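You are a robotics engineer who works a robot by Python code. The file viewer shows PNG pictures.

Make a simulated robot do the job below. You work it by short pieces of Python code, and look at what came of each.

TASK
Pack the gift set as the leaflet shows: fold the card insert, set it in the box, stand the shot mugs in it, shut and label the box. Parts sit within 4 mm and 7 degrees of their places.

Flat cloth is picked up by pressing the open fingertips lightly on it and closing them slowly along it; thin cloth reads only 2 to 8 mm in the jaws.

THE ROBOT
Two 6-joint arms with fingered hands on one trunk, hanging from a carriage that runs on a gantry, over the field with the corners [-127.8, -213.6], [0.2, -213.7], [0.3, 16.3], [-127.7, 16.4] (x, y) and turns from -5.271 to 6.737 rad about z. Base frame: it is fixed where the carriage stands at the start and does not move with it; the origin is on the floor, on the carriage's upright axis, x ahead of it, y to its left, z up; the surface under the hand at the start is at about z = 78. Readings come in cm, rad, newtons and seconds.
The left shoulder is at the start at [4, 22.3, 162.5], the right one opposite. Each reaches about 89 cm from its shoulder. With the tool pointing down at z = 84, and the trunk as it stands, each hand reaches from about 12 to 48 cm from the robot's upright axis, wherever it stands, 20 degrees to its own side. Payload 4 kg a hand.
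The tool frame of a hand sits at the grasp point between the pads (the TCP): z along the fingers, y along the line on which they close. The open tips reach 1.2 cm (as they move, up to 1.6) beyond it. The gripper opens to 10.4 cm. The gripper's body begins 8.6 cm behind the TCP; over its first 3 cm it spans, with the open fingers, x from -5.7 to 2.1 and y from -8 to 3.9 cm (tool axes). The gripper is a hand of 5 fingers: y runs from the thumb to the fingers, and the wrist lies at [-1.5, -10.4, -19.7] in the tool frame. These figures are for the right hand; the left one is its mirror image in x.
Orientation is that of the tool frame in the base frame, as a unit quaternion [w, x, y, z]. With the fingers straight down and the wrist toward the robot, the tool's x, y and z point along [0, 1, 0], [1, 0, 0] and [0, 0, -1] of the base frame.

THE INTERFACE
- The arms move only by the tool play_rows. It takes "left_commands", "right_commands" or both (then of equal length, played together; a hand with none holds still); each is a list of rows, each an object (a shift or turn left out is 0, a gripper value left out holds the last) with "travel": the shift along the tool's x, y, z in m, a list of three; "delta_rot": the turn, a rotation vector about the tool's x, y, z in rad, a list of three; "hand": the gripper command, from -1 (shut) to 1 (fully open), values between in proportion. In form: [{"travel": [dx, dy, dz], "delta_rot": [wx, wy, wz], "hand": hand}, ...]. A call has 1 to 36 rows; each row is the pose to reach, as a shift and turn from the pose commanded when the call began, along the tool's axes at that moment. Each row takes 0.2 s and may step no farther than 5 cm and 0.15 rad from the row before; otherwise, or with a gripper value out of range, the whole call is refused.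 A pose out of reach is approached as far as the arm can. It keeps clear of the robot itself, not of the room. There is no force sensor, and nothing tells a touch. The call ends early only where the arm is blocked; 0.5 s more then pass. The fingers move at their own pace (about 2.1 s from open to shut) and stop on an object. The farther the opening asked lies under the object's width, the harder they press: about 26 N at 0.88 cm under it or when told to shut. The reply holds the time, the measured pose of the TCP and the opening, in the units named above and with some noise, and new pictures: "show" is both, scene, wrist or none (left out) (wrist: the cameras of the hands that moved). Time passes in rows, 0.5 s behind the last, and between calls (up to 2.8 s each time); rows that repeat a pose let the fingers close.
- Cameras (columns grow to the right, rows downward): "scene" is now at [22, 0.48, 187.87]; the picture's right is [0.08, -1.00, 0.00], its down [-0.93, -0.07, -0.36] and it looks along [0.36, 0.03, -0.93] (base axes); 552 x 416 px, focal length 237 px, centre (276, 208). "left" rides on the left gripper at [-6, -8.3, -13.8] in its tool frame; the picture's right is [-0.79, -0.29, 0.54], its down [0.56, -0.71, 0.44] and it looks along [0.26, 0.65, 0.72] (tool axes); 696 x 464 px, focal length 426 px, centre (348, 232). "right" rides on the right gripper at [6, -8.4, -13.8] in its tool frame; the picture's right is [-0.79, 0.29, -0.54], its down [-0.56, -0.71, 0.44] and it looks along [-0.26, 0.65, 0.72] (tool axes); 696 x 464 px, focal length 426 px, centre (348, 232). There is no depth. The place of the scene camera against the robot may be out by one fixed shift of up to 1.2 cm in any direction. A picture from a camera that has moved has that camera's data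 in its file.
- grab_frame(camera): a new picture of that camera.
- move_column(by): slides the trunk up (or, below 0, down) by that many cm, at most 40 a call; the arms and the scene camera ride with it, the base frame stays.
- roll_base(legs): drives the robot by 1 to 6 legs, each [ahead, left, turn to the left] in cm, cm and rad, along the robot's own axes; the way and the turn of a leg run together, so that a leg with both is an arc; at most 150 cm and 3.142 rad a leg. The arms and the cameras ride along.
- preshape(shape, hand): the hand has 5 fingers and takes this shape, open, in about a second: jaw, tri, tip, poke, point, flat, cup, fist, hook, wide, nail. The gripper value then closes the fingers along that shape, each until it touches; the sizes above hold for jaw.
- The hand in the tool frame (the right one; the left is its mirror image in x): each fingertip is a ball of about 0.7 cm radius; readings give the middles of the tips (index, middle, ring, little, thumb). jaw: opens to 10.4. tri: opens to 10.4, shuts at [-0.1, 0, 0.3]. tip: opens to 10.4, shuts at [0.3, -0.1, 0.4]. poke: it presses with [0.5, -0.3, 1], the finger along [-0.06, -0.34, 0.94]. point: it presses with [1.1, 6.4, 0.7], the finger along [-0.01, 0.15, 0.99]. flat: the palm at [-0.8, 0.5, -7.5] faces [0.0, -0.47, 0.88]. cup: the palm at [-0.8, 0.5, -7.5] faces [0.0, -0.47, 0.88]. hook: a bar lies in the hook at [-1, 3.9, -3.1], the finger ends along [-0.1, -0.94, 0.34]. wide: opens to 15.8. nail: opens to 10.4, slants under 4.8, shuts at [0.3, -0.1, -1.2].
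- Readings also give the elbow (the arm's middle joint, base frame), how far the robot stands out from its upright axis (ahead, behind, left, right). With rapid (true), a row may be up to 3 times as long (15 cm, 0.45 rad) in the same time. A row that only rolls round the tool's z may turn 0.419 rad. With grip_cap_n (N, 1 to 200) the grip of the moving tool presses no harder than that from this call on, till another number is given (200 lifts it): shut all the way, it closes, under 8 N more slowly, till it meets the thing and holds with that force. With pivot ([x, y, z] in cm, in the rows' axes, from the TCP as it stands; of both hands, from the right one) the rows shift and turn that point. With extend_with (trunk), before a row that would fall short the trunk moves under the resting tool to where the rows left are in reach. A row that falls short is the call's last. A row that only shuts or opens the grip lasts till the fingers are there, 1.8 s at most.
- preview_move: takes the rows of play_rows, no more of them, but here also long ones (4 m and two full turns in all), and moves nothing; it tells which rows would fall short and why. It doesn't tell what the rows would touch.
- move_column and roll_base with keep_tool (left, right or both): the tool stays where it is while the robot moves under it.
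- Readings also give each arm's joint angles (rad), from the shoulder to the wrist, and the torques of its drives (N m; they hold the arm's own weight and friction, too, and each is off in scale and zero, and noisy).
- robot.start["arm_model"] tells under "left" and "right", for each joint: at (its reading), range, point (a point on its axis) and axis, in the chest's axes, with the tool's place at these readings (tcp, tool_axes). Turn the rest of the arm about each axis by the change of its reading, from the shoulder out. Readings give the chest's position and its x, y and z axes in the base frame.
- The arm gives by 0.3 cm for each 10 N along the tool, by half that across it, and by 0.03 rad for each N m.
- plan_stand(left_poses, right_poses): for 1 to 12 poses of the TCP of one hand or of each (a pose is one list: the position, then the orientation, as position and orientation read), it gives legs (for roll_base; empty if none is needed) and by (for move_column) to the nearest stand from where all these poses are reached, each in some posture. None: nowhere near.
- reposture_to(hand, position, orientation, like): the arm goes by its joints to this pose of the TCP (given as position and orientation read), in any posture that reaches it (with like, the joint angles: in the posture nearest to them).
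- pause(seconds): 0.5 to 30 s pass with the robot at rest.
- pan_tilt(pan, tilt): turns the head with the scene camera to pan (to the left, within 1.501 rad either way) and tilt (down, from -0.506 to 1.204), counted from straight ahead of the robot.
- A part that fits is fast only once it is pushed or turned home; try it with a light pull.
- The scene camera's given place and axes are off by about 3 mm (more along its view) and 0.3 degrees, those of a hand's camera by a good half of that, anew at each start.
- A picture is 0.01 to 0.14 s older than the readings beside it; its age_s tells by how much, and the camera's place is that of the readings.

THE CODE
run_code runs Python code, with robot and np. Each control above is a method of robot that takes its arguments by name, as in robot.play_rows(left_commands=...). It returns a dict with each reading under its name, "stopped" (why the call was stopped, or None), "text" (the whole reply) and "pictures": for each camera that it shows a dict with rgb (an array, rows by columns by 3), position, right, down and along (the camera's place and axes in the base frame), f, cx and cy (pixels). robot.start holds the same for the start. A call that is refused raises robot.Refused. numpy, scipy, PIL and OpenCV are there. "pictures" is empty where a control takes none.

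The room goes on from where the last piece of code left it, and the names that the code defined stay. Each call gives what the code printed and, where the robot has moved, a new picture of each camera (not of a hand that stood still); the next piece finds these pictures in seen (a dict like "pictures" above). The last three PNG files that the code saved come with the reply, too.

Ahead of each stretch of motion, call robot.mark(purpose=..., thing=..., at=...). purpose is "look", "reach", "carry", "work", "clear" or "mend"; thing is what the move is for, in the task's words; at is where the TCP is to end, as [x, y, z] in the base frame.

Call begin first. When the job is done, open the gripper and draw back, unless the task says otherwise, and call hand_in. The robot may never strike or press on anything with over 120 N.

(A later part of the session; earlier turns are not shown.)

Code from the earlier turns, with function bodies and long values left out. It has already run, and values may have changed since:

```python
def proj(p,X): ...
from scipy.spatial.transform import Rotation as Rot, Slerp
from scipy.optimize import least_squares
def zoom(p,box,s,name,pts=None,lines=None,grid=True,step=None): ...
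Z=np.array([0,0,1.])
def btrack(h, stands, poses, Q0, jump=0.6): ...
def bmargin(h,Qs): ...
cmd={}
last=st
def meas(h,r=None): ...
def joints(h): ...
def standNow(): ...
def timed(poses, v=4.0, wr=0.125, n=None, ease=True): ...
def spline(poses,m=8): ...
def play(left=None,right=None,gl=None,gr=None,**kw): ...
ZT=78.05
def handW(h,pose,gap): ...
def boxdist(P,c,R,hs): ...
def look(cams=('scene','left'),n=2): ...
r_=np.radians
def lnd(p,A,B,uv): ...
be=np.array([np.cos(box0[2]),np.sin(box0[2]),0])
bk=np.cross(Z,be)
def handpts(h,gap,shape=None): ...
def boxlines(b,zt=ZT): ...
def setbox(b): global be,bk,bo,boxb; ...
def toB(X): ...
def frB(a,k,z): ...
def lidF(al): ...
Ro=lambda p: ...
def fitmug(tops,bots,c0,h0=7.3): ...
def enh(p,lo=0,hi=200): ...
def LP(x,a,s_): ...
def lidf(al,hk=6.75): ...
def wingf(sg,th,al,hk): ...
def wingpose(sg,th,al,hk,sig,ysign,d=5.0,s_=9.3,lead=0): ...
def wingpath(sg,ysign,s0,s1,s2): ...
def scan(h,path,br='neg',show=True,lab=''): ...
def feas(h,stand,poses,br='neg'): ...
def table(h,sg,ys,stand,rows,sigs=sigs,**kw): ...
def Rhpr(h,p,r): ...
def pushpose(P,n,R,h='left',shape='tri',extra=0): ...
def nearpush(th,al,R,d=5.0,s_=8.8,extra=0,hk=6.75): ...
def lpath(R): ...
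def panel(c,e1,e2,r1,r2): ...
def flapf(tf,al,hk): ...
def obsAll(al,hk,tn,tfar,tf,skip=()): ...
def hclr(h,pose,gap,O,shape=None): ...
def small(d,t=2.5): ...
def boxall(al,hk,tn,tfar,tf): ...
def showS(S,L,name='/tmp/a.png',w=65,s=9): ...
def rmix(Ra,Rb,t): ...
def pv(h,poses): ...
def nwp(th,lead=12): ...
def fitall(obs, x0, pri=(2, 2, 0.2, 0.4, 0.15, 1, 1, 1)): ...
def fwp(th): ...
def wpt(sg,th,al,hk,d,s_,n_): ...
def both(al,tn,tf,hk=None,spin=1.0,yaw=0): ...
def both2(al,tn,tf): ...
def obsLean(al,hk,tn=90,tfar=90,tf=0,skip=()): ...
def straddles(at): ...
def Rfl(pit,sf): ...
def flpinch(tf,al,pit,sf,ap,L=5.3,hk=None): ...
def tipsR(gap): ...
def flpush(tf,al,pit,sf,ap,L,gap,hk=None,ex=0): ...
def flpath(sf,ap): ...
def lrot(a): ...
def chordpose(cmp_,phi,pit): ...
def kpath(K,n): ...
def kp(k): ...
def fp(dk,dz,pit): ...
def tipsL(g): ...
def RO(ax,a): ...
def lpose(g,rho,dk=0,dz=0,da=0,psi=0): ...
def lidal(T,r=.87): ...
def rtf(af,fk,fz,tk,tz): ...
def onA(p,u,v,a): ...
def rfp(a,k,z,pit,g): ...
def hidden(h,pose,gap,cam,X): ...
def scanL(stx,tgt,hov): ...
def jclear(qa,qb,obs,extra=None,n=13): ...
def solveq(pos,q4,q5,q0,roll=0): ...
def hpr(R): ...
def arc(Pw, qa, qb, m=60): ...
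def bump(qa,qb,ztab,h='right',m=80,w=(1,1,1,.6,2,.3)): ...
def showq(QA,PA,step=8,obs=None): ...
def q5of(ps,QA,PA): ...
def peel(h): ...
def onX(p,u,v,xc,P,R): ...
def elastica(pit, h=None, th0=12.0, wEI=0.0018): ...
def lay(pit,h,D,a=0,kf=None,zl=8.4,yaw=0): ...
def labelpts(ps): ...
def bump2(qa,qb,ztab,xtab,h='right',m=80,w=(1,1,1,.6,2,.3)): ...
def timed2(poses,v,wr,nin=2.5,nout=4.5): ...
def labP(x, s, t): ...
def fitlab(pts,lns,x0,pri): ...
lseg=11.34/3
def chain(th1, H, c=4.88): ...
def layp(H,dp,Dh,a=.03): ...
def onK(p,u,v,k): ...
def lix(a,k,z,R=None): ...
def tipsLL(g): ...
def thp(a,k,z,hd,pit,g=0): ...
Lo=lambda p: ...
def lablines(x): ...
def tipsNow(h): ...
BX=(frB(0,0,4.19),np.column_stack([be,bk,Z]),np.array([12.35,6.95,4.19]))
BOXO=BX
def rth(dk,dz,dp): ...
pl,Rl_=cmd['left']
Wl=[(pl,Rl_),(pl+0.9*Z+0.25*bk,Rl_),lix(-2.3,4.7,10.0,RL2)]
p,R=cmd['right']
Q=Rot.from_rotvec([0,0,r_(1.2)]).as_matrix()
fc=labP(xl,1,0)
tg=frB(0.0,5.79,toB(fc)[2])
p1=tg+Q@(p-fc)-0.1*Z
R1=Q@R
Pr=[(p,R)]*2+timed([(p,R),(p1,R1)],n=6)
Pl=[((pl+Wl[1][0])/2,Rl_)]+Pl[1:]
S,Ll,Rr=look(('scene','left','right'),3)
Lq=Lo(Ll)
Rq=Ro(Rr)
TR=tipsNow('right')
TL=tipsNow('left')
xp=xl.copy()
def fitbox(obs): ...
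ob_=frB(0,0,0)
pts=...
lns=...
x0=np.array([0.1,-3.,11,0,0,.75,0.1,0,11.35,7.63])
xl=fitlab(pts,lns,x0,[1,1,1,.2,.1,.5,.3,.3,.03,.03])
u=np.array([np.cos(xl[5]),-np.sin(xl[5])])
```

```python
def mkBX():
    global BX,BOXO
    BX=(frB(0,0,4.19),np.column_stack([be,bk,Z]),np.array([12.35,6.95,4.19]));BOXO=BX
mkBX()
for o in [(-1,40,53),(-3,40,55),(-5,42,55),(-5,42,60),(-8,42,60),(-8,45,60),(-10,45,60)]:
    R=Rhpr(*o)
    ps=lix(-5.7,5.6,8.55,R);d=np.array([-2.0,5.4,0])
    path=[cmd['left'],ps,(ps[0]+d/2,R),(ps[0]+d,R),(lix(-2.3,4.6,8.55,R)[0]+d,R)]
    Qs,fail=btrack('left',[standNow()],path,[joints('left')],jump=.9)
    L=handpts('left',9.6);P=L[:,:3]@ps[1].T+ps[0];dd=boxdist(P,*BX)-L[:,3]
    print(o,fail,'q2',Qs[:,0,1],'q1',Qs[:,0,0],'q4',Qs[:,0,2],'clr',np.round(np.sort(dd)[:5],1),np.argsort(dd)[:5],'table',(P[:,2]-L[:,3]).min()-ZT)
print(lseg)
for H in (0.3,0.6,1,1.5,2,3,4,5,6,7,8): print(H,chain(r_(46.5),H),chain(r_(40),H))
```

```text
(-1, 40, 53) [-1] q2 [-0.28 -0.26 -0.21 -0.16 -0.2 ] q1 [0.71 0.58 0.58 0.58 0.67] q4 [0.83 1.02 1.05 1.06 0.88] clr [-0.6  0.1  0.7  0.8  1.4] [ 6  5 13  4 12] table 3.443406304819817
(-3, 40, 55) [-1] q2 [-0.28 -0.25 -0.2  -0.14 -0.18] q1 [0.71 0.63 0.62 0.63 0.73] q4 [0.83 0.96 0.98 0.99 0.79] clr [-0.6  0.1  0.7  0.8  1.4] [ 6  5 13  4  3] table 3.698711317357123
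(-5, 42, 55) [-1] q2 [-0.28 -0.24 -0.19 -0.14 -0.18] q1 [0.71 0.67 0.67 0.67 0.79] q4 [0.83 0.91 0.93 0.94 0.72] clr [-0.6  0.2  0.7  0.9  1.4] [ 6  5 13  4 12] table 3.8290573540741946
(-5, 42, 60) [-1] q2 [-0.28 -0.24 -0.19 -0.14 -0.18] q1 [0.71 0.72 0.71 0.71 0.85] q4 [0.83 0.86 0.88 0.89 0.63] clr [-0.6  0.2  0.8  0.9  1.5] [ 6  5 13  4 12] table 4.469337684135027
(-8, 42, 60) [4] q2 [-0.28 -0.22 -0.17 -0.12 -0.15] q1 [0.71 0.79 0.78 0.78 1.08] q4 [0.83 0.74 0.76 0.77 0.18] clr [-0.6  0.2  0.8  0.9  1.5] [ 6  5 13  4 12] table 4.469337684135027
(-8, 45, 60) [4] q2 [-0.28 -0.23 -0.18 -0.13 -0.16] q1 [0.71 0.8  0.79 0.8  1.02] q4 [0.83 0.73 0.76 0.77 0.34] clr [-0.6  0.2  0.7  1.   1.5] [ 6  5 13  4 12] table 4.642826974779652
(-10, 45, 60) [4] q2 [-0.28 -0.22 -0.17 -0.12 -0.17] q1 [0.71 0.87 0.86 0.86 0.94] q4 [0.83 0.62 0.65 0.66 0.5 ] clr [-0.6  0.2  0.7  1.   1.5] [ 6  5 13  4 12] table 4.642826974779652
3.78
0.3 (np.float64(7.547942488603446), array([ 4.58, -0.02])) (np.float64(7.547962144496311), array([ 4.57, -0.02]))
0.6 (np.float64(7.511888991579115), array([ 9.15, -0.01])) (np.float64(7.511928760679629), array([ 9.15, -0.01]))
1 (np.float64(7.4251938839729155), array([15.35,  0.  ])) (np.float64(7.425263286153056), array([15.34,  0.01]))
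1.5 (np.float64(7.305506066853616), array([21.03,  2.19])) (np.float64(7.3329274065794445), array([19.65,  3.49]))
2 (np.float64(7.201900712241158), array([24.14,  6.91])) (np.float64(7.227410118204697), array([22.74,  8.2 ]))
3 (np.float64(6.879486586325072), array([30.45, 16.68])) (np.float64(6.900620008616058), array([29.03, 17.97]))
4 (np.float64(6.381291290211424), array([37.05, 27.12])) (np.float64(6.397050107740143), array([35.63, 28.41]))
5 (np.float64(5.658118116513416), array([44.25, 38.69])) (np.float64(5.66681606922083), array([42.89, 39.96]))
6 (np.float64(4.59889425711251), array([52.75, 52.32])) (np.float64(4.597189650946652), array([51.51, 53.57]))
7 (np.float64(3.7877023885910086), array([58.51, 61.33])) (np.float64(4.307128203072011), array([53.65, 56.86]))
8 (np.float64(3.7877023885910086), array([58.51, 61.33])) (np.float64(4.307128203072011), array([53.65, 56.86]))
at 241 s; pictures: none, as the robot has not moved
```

```python
p,R=cmd['right'];print(hpr(R))
h2=toB(labP(xl,2/3,0));print(h2)
yl=xl[3]
def peelpose(phi,ext=0,dirn=75):
    h=3.78*np.array([-np.cos(r_(phi)),np.sin(r_(phi))])+ext*np.array([-np.cos(r_(dirn)),np.sin(r_(dirn))])+np.array([-2.42,2.51])
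    return frB(h2[0]-np.sin(yl)*h[0]+0.0,h2[1]+h[0],h2[2]+h[1]),R
print([toB(peelpose(f)[0]) for f in (2,30,62)],toB(p))
arc=[(p,R)]+[peelpose(f) for f in np.linspace(8,62,10)]
d=np.array([-2.0,5.4,0])
up=(peelpose(62,2.5)[0],R)
lay=(frB(0,-4.2,10.8)+d,R)
path=arc+[up,(up[0]+d,R),lay]+[(a+d,b) for a,b in [thp(0,-7,9.6,73,31),thp(0,-3.7,10.5,66,50),thp(0,-3.7,8.6,66,50),thp(0,0,8.6,66,50),thp(1.5,4,8.6,66,50)]]
Qs,fail=btrack('right',[standNow()],path,[joints('right')],jump=.9);print(fail);print(Qs[9:,0]);print(bmargin('right',Qs)[9:].ravel())
for ps in arc[::3]+[up]:
    Pq,rq=handW('right',ps,0);Pw,rw=handW('left',lix(-5.7,5.6,8.55,Rhpr(-1,40,53)),9.6)
    print(np.round((np.linalg.norm(Pq[:,None]-Pw[None],axis=2)-rq[:,None]-rw[None]).min(),1),end=' ')
```

```text
[76. 31. -2.]
[0.19 3.44 8.37]
[array([ 0.04, -2.76, 11.01]), array([ 0.05, -2.25, 12.77]), array([ 0.09, -0.76, 14.22])] [ 0.12 -3.02 10.75]
[-1]
[[ 0.5   0.34  1.13  1.94 -1.02 -1.57]
 [ 0.5   0.33  1.13  1.93 -1.02 -1.57]
 [ 0.47  0.36  1.25  1.9  -0.99 -1.47]
 [ 0.46  0.23  1.31  1.76 -0.94 -1.42]
 [ 0.43  0.27  1.15  1.91 -0.99 -1.63]
 [ 0.32  0.31  1.29  1.96 -0.89 -1.59]
 [ 0.34  0.12  1.53  1.07 -0.86 -0.92]
 [ 0.34  0.12  1.48  1.11 -0.83 -0.99]
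 [ 0.42  0.05  1.36  1.07 -0.82 -1.03]
 [ 0.56  0.02  1.15  1.1  -0.78 -1.12]]
[0.74 0.73 0.76 0.64 0.67 0.71 0.52 0.52 0.45 0.42]
8.4 8.3 8.2 8.0 9.4
at 241 s; pictures: none, as the robot has not moved
```

```python
RL2=Rhpr(-1,40,53)
Wl=[cmd['left'],lix(-5.3,5.7,9.9,RL2),lix(-5.7,5.6,9.3,RL2)]
Pl=timed2(spline(Wl),0.9,0.06,2,2)+[lix(-5.7,5.6,z,RL2) for z in (9.05,8.8,8.6)]
Pr=[(p,R)]+timed2(arc,0.55,0.1,2,1.5)+[peelpose(62,e) for e in (0.2,0.4,0.6,0.8,1.0,1.2)]
print(len(Pl),len(Pr))
Pl+= [Pl[-1]]*(len(Pr)-len(Pl))
robot.mark(purpose='mend',thing='label',at=list(map(float,Pr[-1][0])))
play(left=Pl,right=Pr)
S,Ll,Rr=look(('scene','left','right'),3);Lq=Lo(Ll);Rq=Ro(Rr)
TR=tipsNow('right');TL=tipsNow('left');print(np.array([toB(x) for x in TR]),toB(TL[0]),toB(meas('right')[0]),toB(cmd['right'][0]))
print(last['left_joint torques'],last['right_joint torques'])
zoom(Rq,(0,180,460,464),3,'r.png',lines=boxlines(boxb))
zoom(Lq,(230,0,646,400),3,'l.png',pts=list(TL),lines=boxlines(boxb))
zoom(S,(200,160,290,255),11,'s.png',lines=boxlines(boxb))
```

```text
10 17
[[-0.56 -0.64 15.75]
 [ 1.02 -0.61 15.75]
 [ 3.42 -6.55 18.65]
 [ 5.08 -7.03 18.75]
 [ 0.08 -1.26 14.95]] [-5.91  5.54  8.55] [ 0.08 -1.25 15.54] [ 0.08 -1.07 15.38]
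[15.23, -2.85, 0.27, 6.89, -0.3, 0.38, -0.12] [17.18, 7.47, -0.6, 6.25, 1.02, 0.08, 0.2]
at 245 s; pictures: scene, right, left, r.png, l.png, s.png
```

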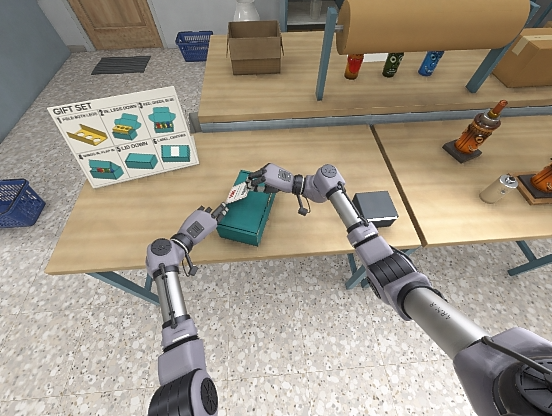

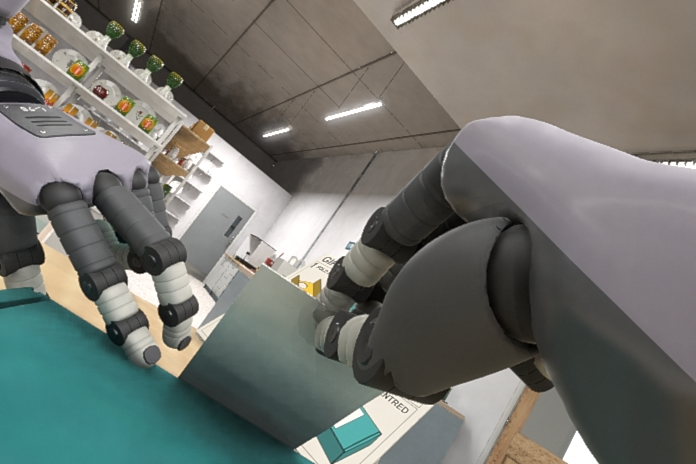

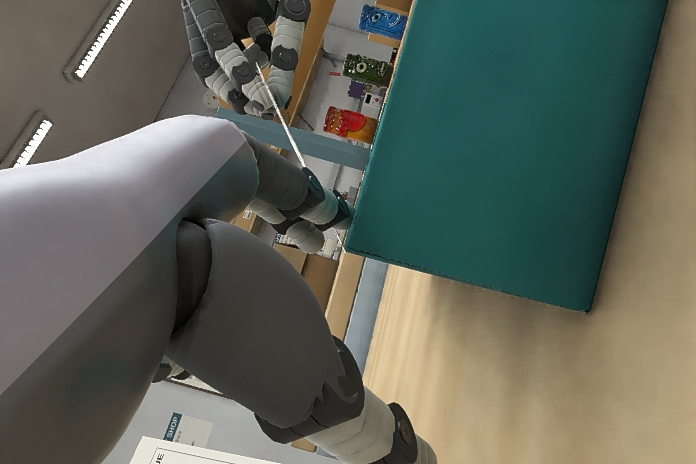

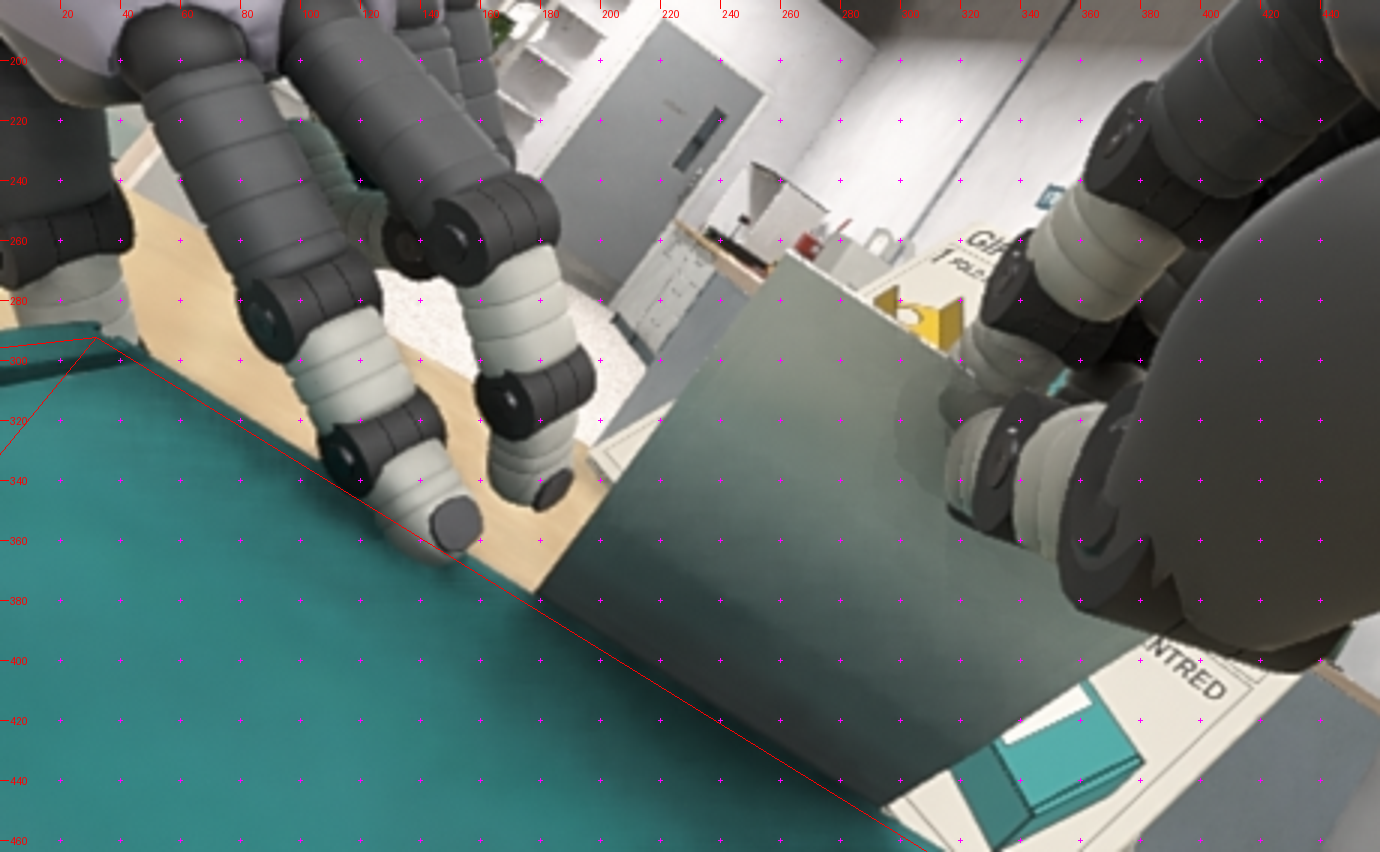

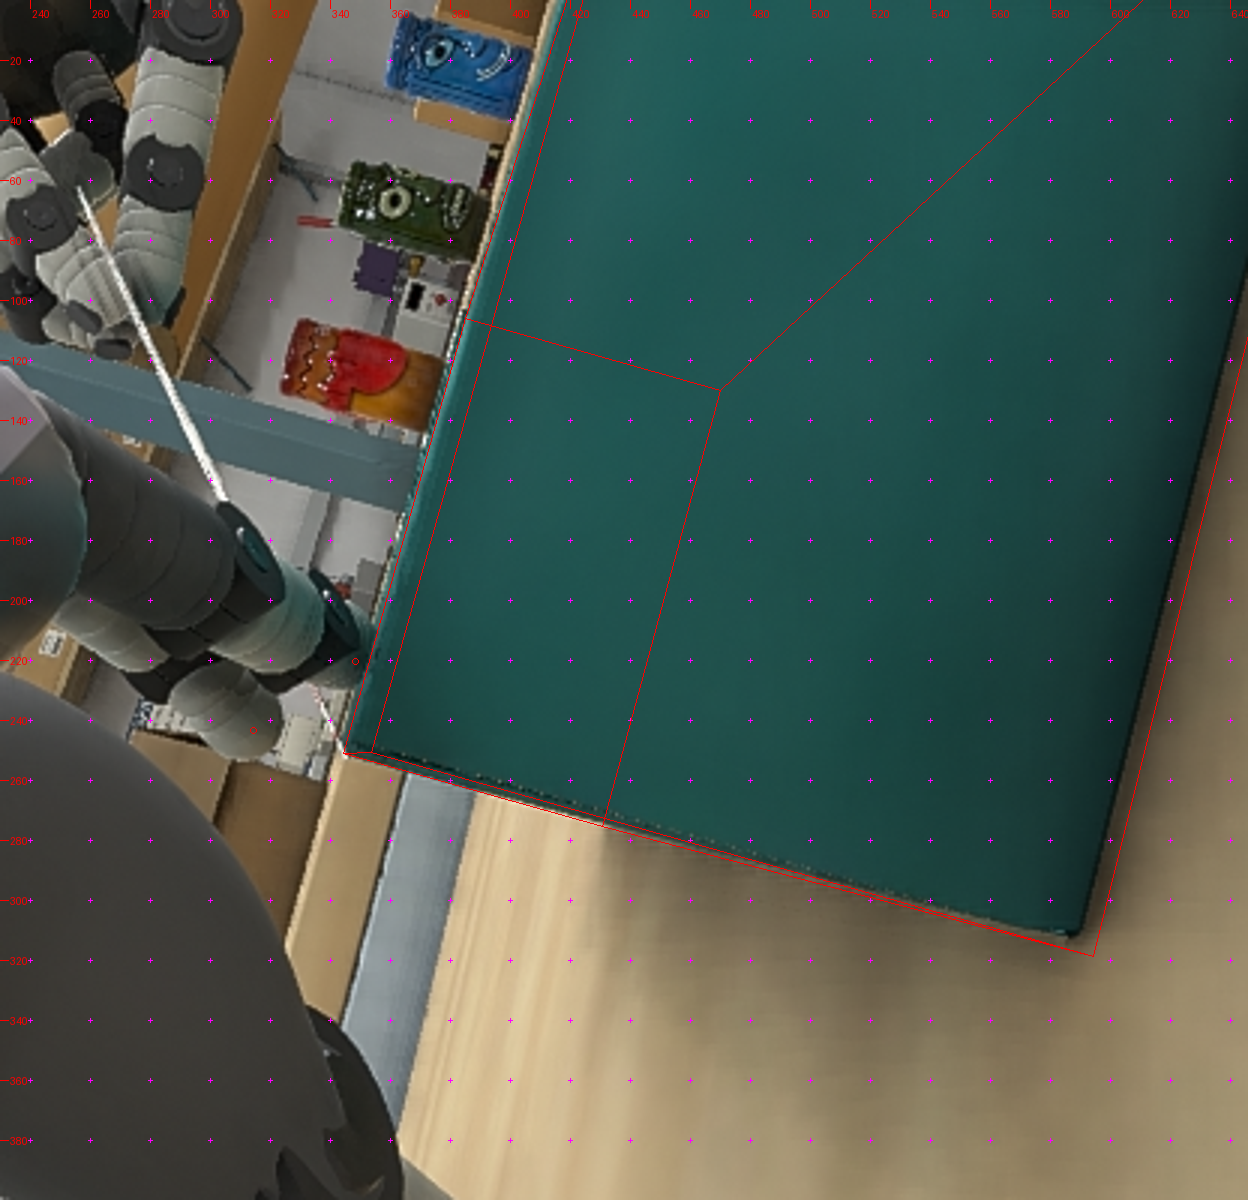

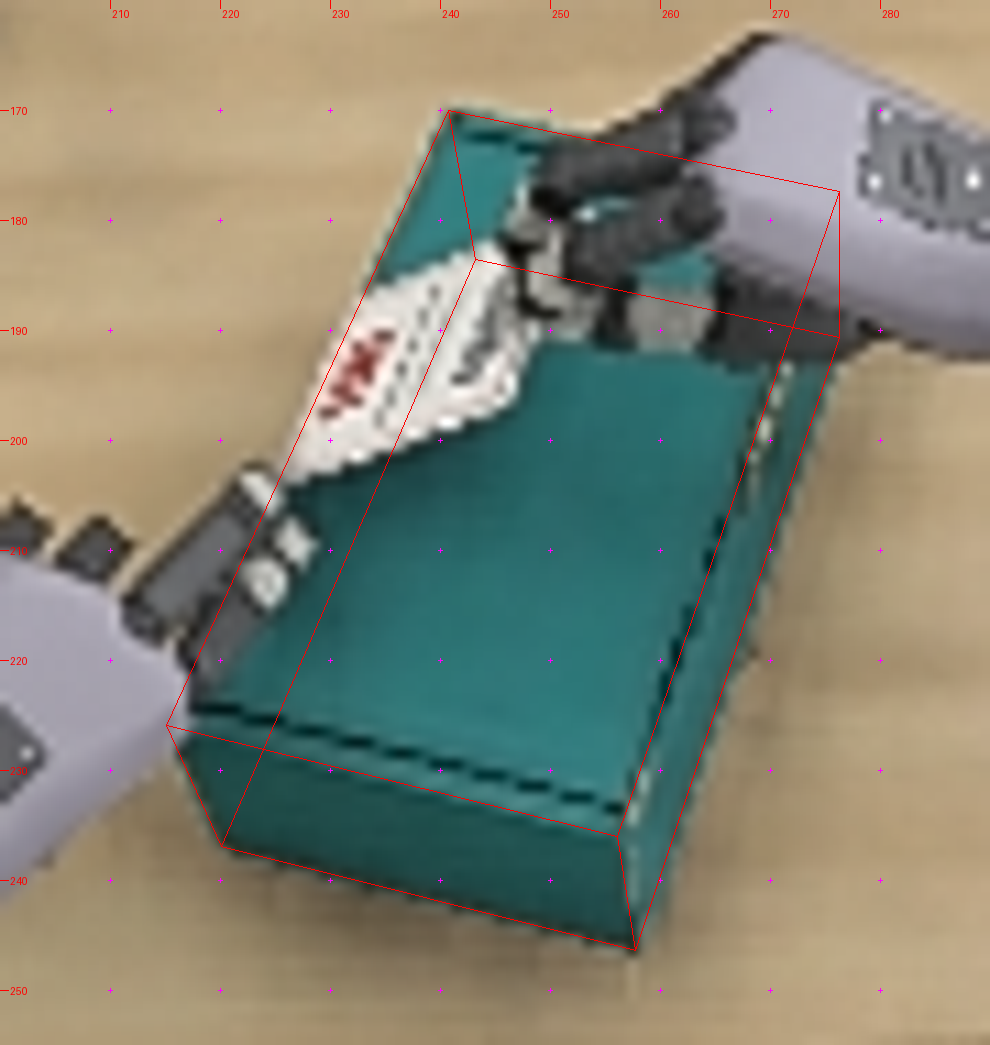

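```python
p,R=cmd['right'];pl,Rl_=cmd['left']
d=np.array([-2.0,5.5,0])
pu=frB(0.0,1.98-2.42-0.3,8.35+8.0+2.51)
Pl=[(pl-0.08*Z,Rl_),(pl-0.15*Z,Rl_),(pl-0.15*Z,Rl_)]+timed2([(pl-0.15*Z,Rl_),(pl-0.15*Z+d,Rl_)],0.65,0.1,2.5,3)
n=len(Pl)-3
tt=[np.linalg.norm(a[0]-Pl[2][0])/np.linalg.norm(d) for a in Pl[3:]]
Q=Rot.from_rotvec([0,0,r_(-1.3)]).as_matrix()
Pr=[]
for i in range(len(Pl)):
    s_=min(1,(i+1)/6);s_=s_*s_*(3-2*s_);t_=0 if i<3 else tt[i-3]
    Pr.append((p+(pu-p)*s_+d*t_,Rot.from_rotvec([0,0,r_(-1.3)*t_]).as_matrix()@R))
print(len(Pl));pv('left',Pl);pv('right',Pr)
robot.mark(purpose='mend',thing='box',at=list(map(float,Pl[-1][0])))
play(left=Pl,right=Pr)
S,Ll,Rr=look(('scene','left','right'),3);Lq=Lo(Ll);Rq=Ro(Rr)
TR=tipsNow('right');TL=tipsNow('left');print(np.array([toB(x) for x in TR]),toB(TL[0]),toB(meas('right')[0]),toB(cmd['right'][0]))
print(last['left_joint torques'],last['right_joint torques'])
bp=boxb.copy();bp[:2]+=d[:2];bp[2]+=r_(-2.7)
zoom(Rq,(0,180,460,464),3,'r.png',lines=boxlines(bp))
zoom(Lq,(230,0,646,400),3,'l.png',pts=list(TL),lines=boxlines(bp))
zoom(S,(185,160,275,255),11,'s.png',lines=boxlines(bp))
```

```text
15
preview left 15 every row is in reach
preview right 15 every row is in reach
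[[-4.37  4.17 19.15]
 [-2.79  4.2  19.15]
 [-0.57 -1.81 22.15]
 [ 1.08 -2.29 22.25]
 [-3.73  3.55 18.45]] [-9.65 10.16  8.45] [-3.65  3.58 18.93] [-3.71  3.79 18.86]
[17.67, -3.31, 0.28, 7.99, 0.66, 0.19, -0.01] [18.04, 4.84, -0.43, 6.36, 0.91, 0.16, 0.23]
at 249 s; pictures: scene, right, left, r.png, l.png, s.png
```

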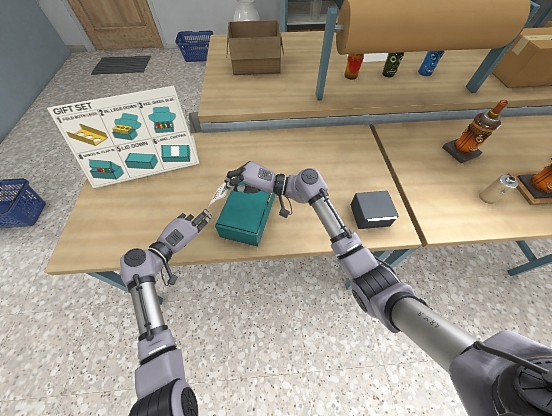

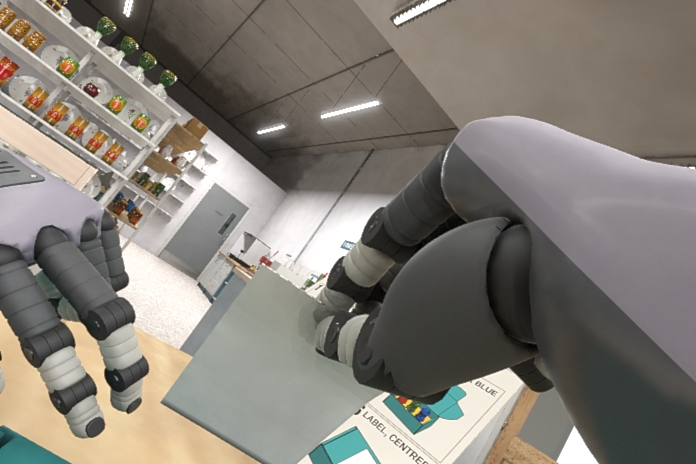

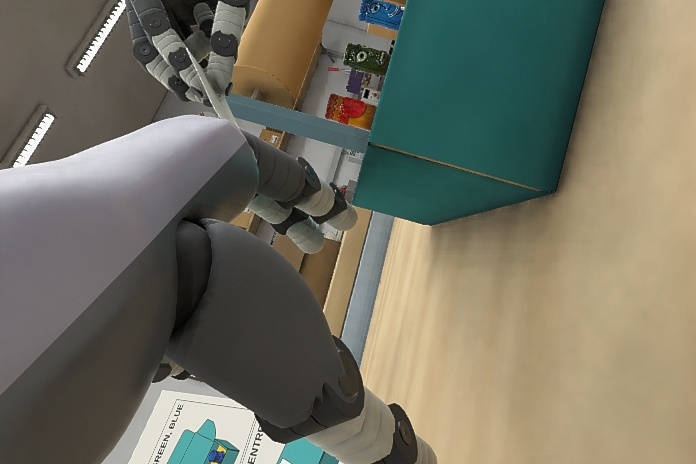

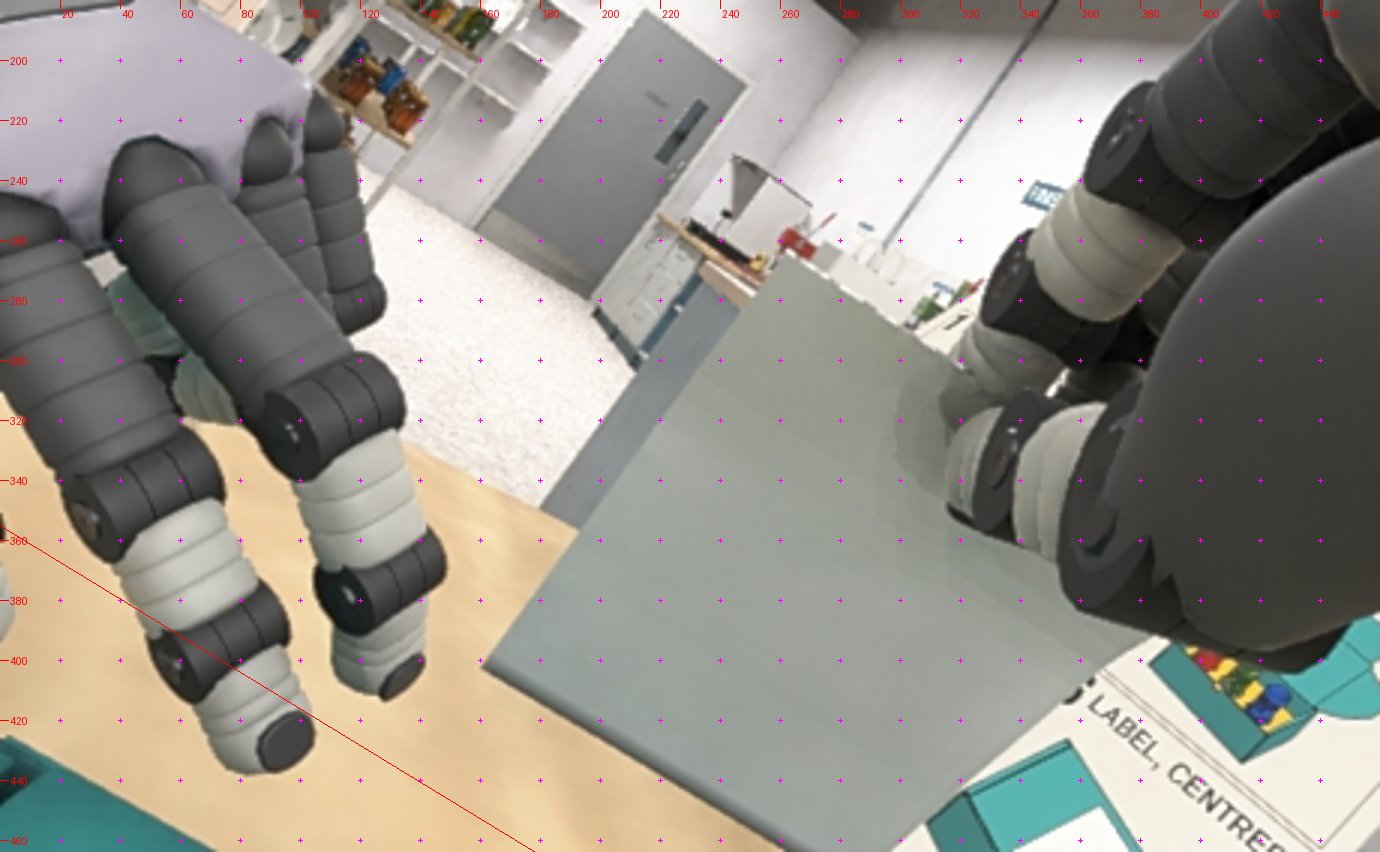

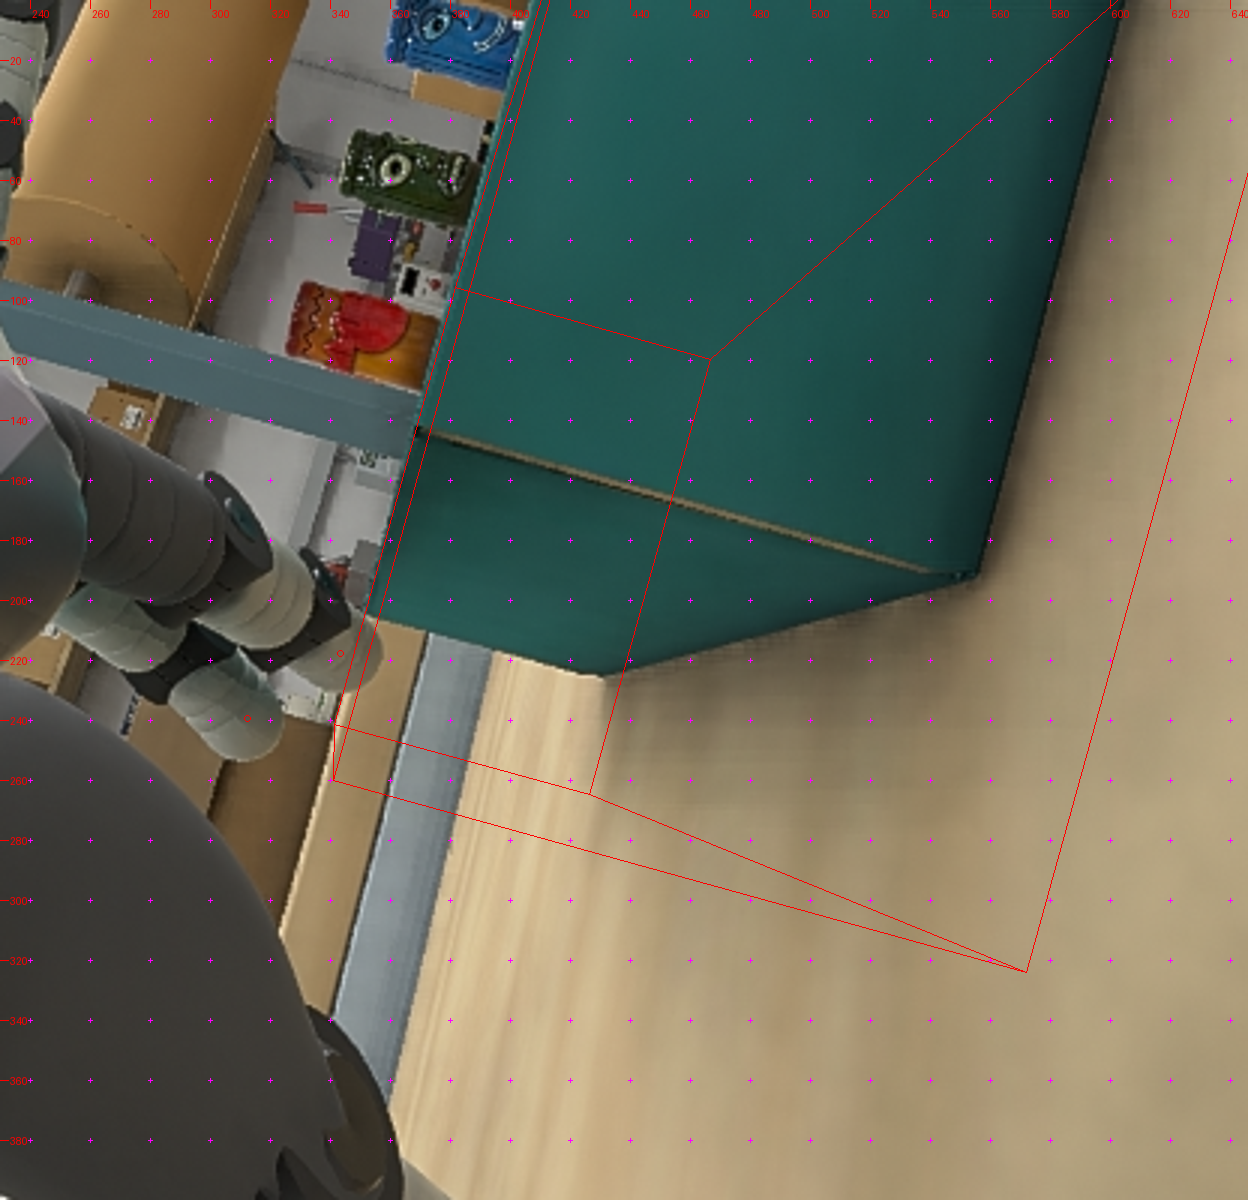

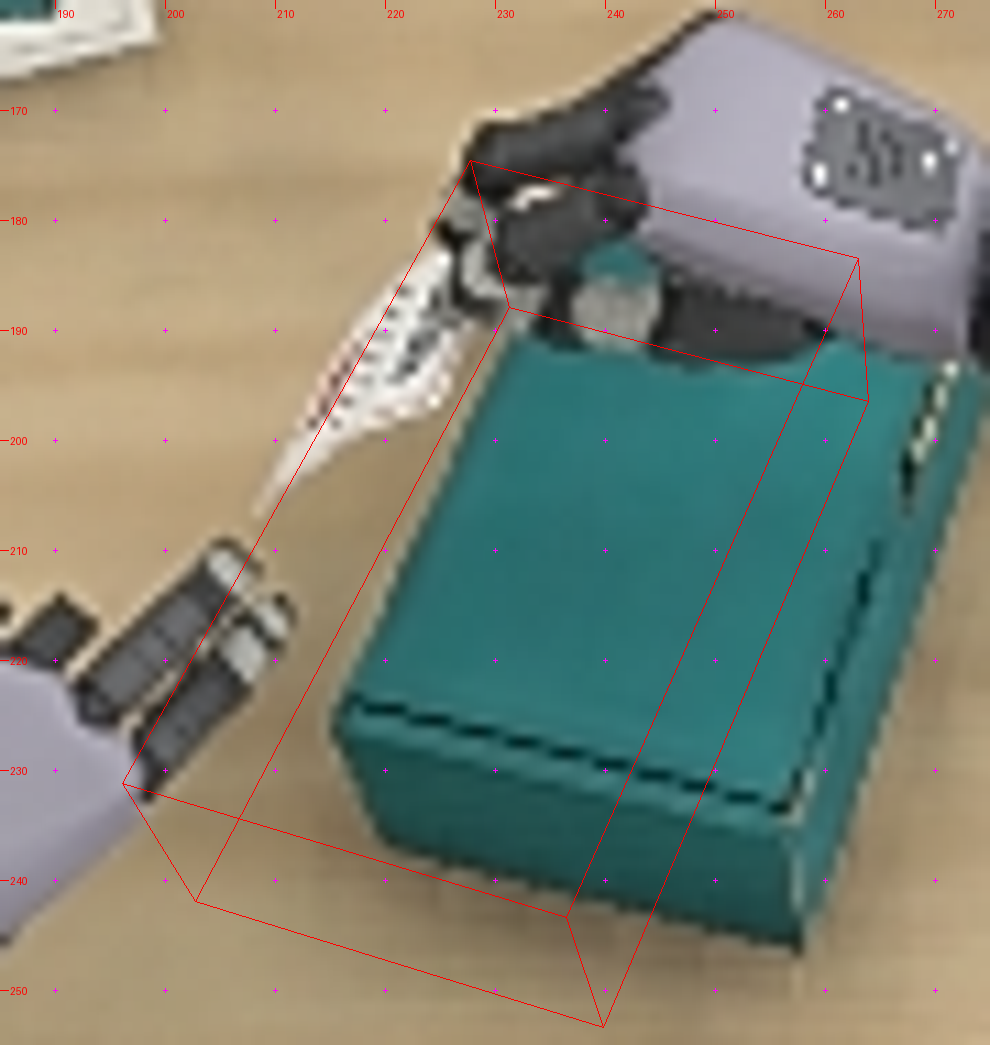

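```python
fitbox([(S,(-12.35,6.93,8.13),(215,226.3)),(S,(-12.35,6.93,0),(220,236.8)),(S,(-12.35,-6.93,0),(258.3,246.7)),(S,(-12.35,-6.93,8.13),(256.5,236)),
        (S,(-12.35,6.93,8.3),(12.35,6.93,8.3),(229,195.5)),(S,(-12.35,-6.93,0),(12.35,-6.93,0),(270,207)),
        (Lq,(12.35,6.88,8.3),(354,205)),(Lq,(12.35,6.88,0.1),(430,225.5)),(Lq,(-12.3,6.85,8.2),(368.5,143)),(Lq,(-12.3,6.85,0.1),(555,192))])
mkBX()
zoom(Rq,(120,230,440,464),4,'r.png',pts=list(TR))
zoom(Lq,(150,0,646,300),2.5,'l.png',lines=boxlines(boxb))
zoom(S,(195,160,285,255),11,'s.png',lines=boxlines(boxb))
```

```text
res [-0.  -0.6 -0.   0.3 -1.  -0.6 -0.8 -0.1  0.4 -1.1 -1.7 -0.4 -0.6  0.2  1.  -0.9 -0.   0.1]
box [68.52 29.31] yaw -19.3 from start 6.2
at 249 s; pictures: r.png, l.png, s.png
```

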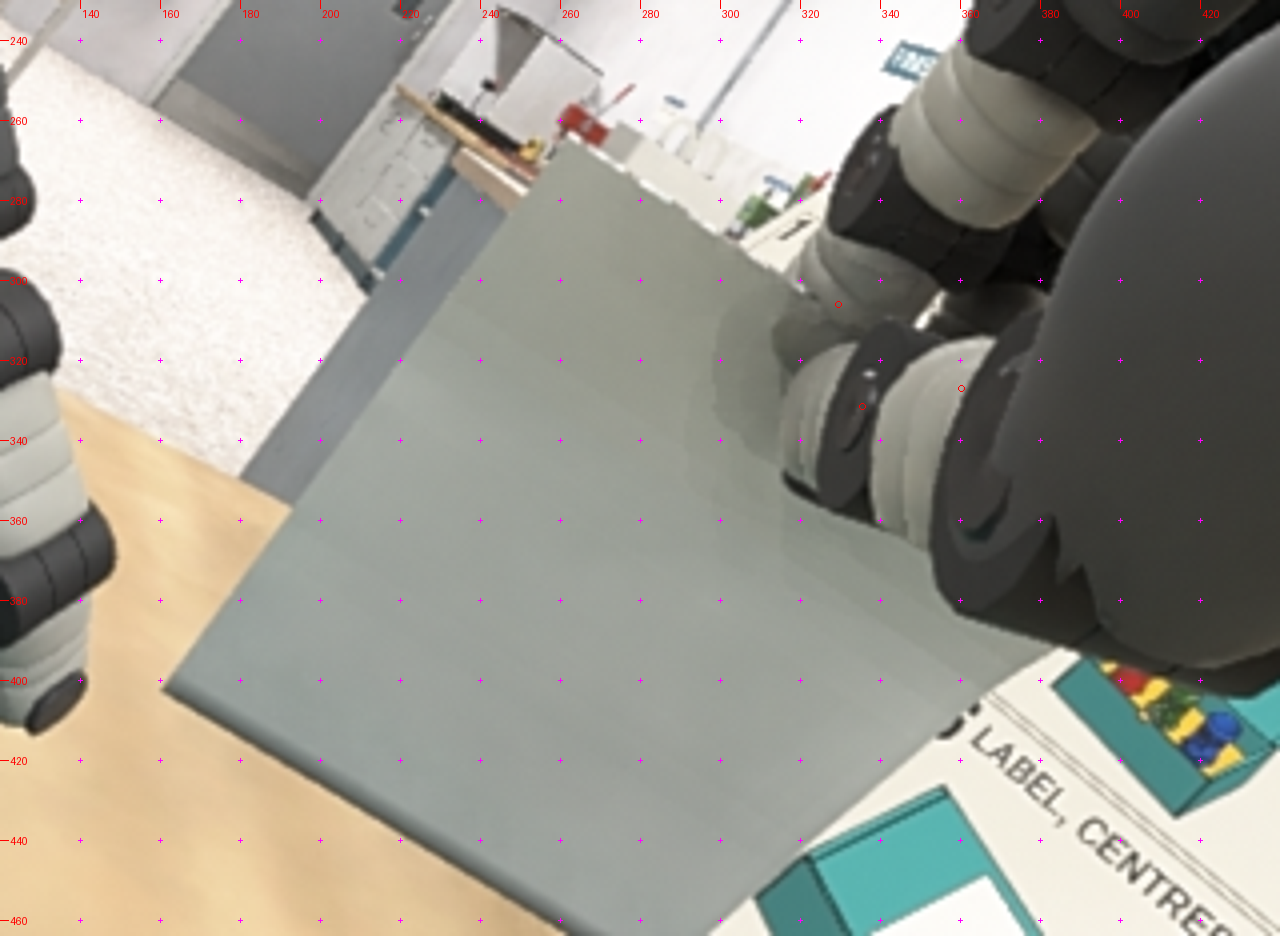

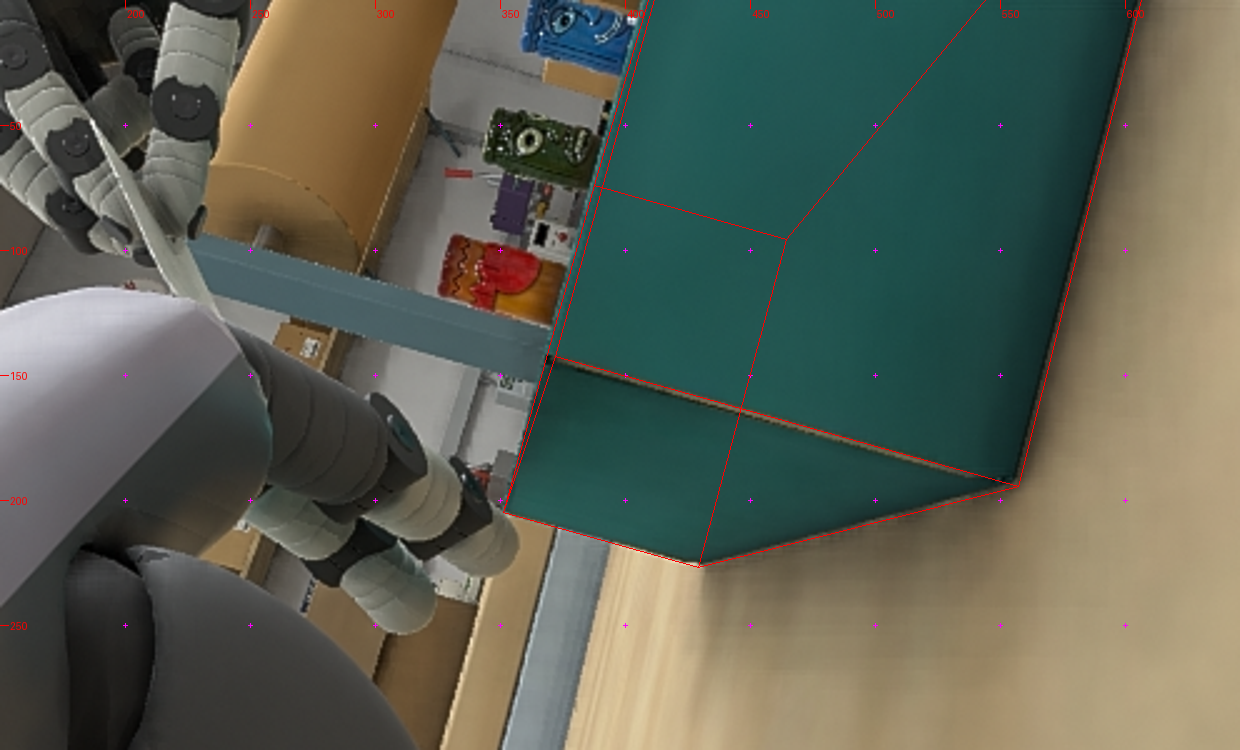

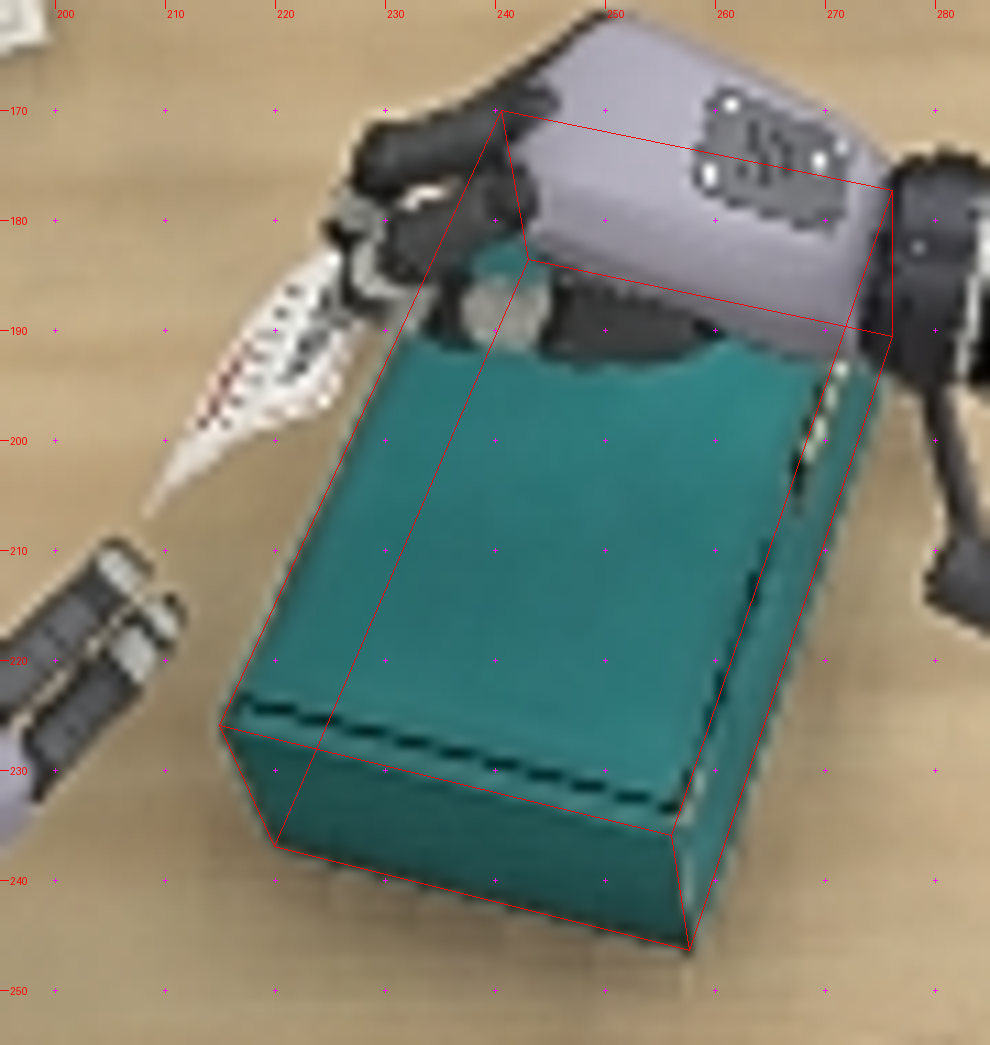

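```python
pts=[(Rq,(0,-1),(262,264)),(Rq,(1,-1),(160.5,402)),(Lq,(0,-1),(186,47)),(S,(0,-1),(225,197.2)),(S,(1,-1),(208,207))]
lns=[(Rq,(0,-1),(0,1),(300,289.5)),(Rq,(0,-1),(0,1),(320,303)),(Rq,(1,-1),(1,1),(220,439)),(Rq,(1,-1),(1,1),(260,463)),(Rq,(0,-1),(1/3,-1),(245,286)),(Rq,(1/3,-1),(2/3,-1),(210,334)),(Rq,(2/3,-1),(1,-1),(180,375)),
     (Rq,(0,1),(1/3,1),(383,393)),(Rq,(1/3,1),(2/3,1),(350,417)),(Rq,(2/3,1),(1,1),(300,461)),(Lq,(1/3,-1),(2/3,-1),(238,124)),(S,(1/3,-1),(2/3,-1),(216.5,200.5))]
x0=np.array([-3.7,3.5,19.2,0,0,.75,1,1.05,11.35,7.63])
xl=fitlab(pts,lns,x0,[1,1,1,.2,.1,.5,.3,.3,.03,.03])
for s_ in (0,1/3,2/3,1):print(toB(labP(xl,s_,-1)),toB(labP(xl,s_,1)))
u=np.array([np.cos(xl[5]),-np.sin(xl[5])])
for i in (0,1,4):
    d=toB(TR[i])[1:]-xl[1:3];print('overlap',d@u,'normal',d@np.array([-u[1],u[0]]))
p,R=cmd['right'];print(toB(p),hpr(R),'hinge1-TCP',toB(labP(xl,1/3,0))-toB(p))
zoom(Rq,(120,230,440,464),4,'r.png',pts=list(TR),lines=lablines(xl))
zoom(S,(195,160,285,255),11,'s.png',lines=boxlines(boxb)+lablines(xl))
```

```text
res [-0.2 -0.1 -0.9  0.4  0.4  0.  -0.5 -0.2  0.5  0.5  0.   0.1  0.5  0.9  0.1 -0.2 -0.2  0.2  1.1  0.3 -2.3  1.4]
pinched centre [-3.76  3.37 19.04] yaw,roll,th [ 0.14 -0.62 44.98 54.21 48.14] L,W [11.35  7.62] sd [0.04 0.09 0.04] [0.03 0.03]
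far centre [-3.69 10.79 10.48] corners [-7.49 10.78 10.43] [ 0.12 10.8  10.52]
[-7.57  3.36 19.  ] [ 0.05  3.38 19.08]
[-7.55  6.04 16.32] [ 0.07  6.06 16.4 ]
[-7.52  8.25 13.25] [ 0.1   8.27 13.33]
[-7.49 10.78 10.43] [ 0.12 10.8  10.52]
overlap 0.4295027748909632 normal 0.5886521896512177
overlap 0.4455480597345639 normal 0.6046850203112895
overlap 0.48336227498000495 normal -0.34709548942646457
[-3.66  3.71 18.86] [75. 31. -2.] hinge1-TCP [-0.08  2.34 -2.5 ]
at 249 s; pictures: r.png, s.png
```

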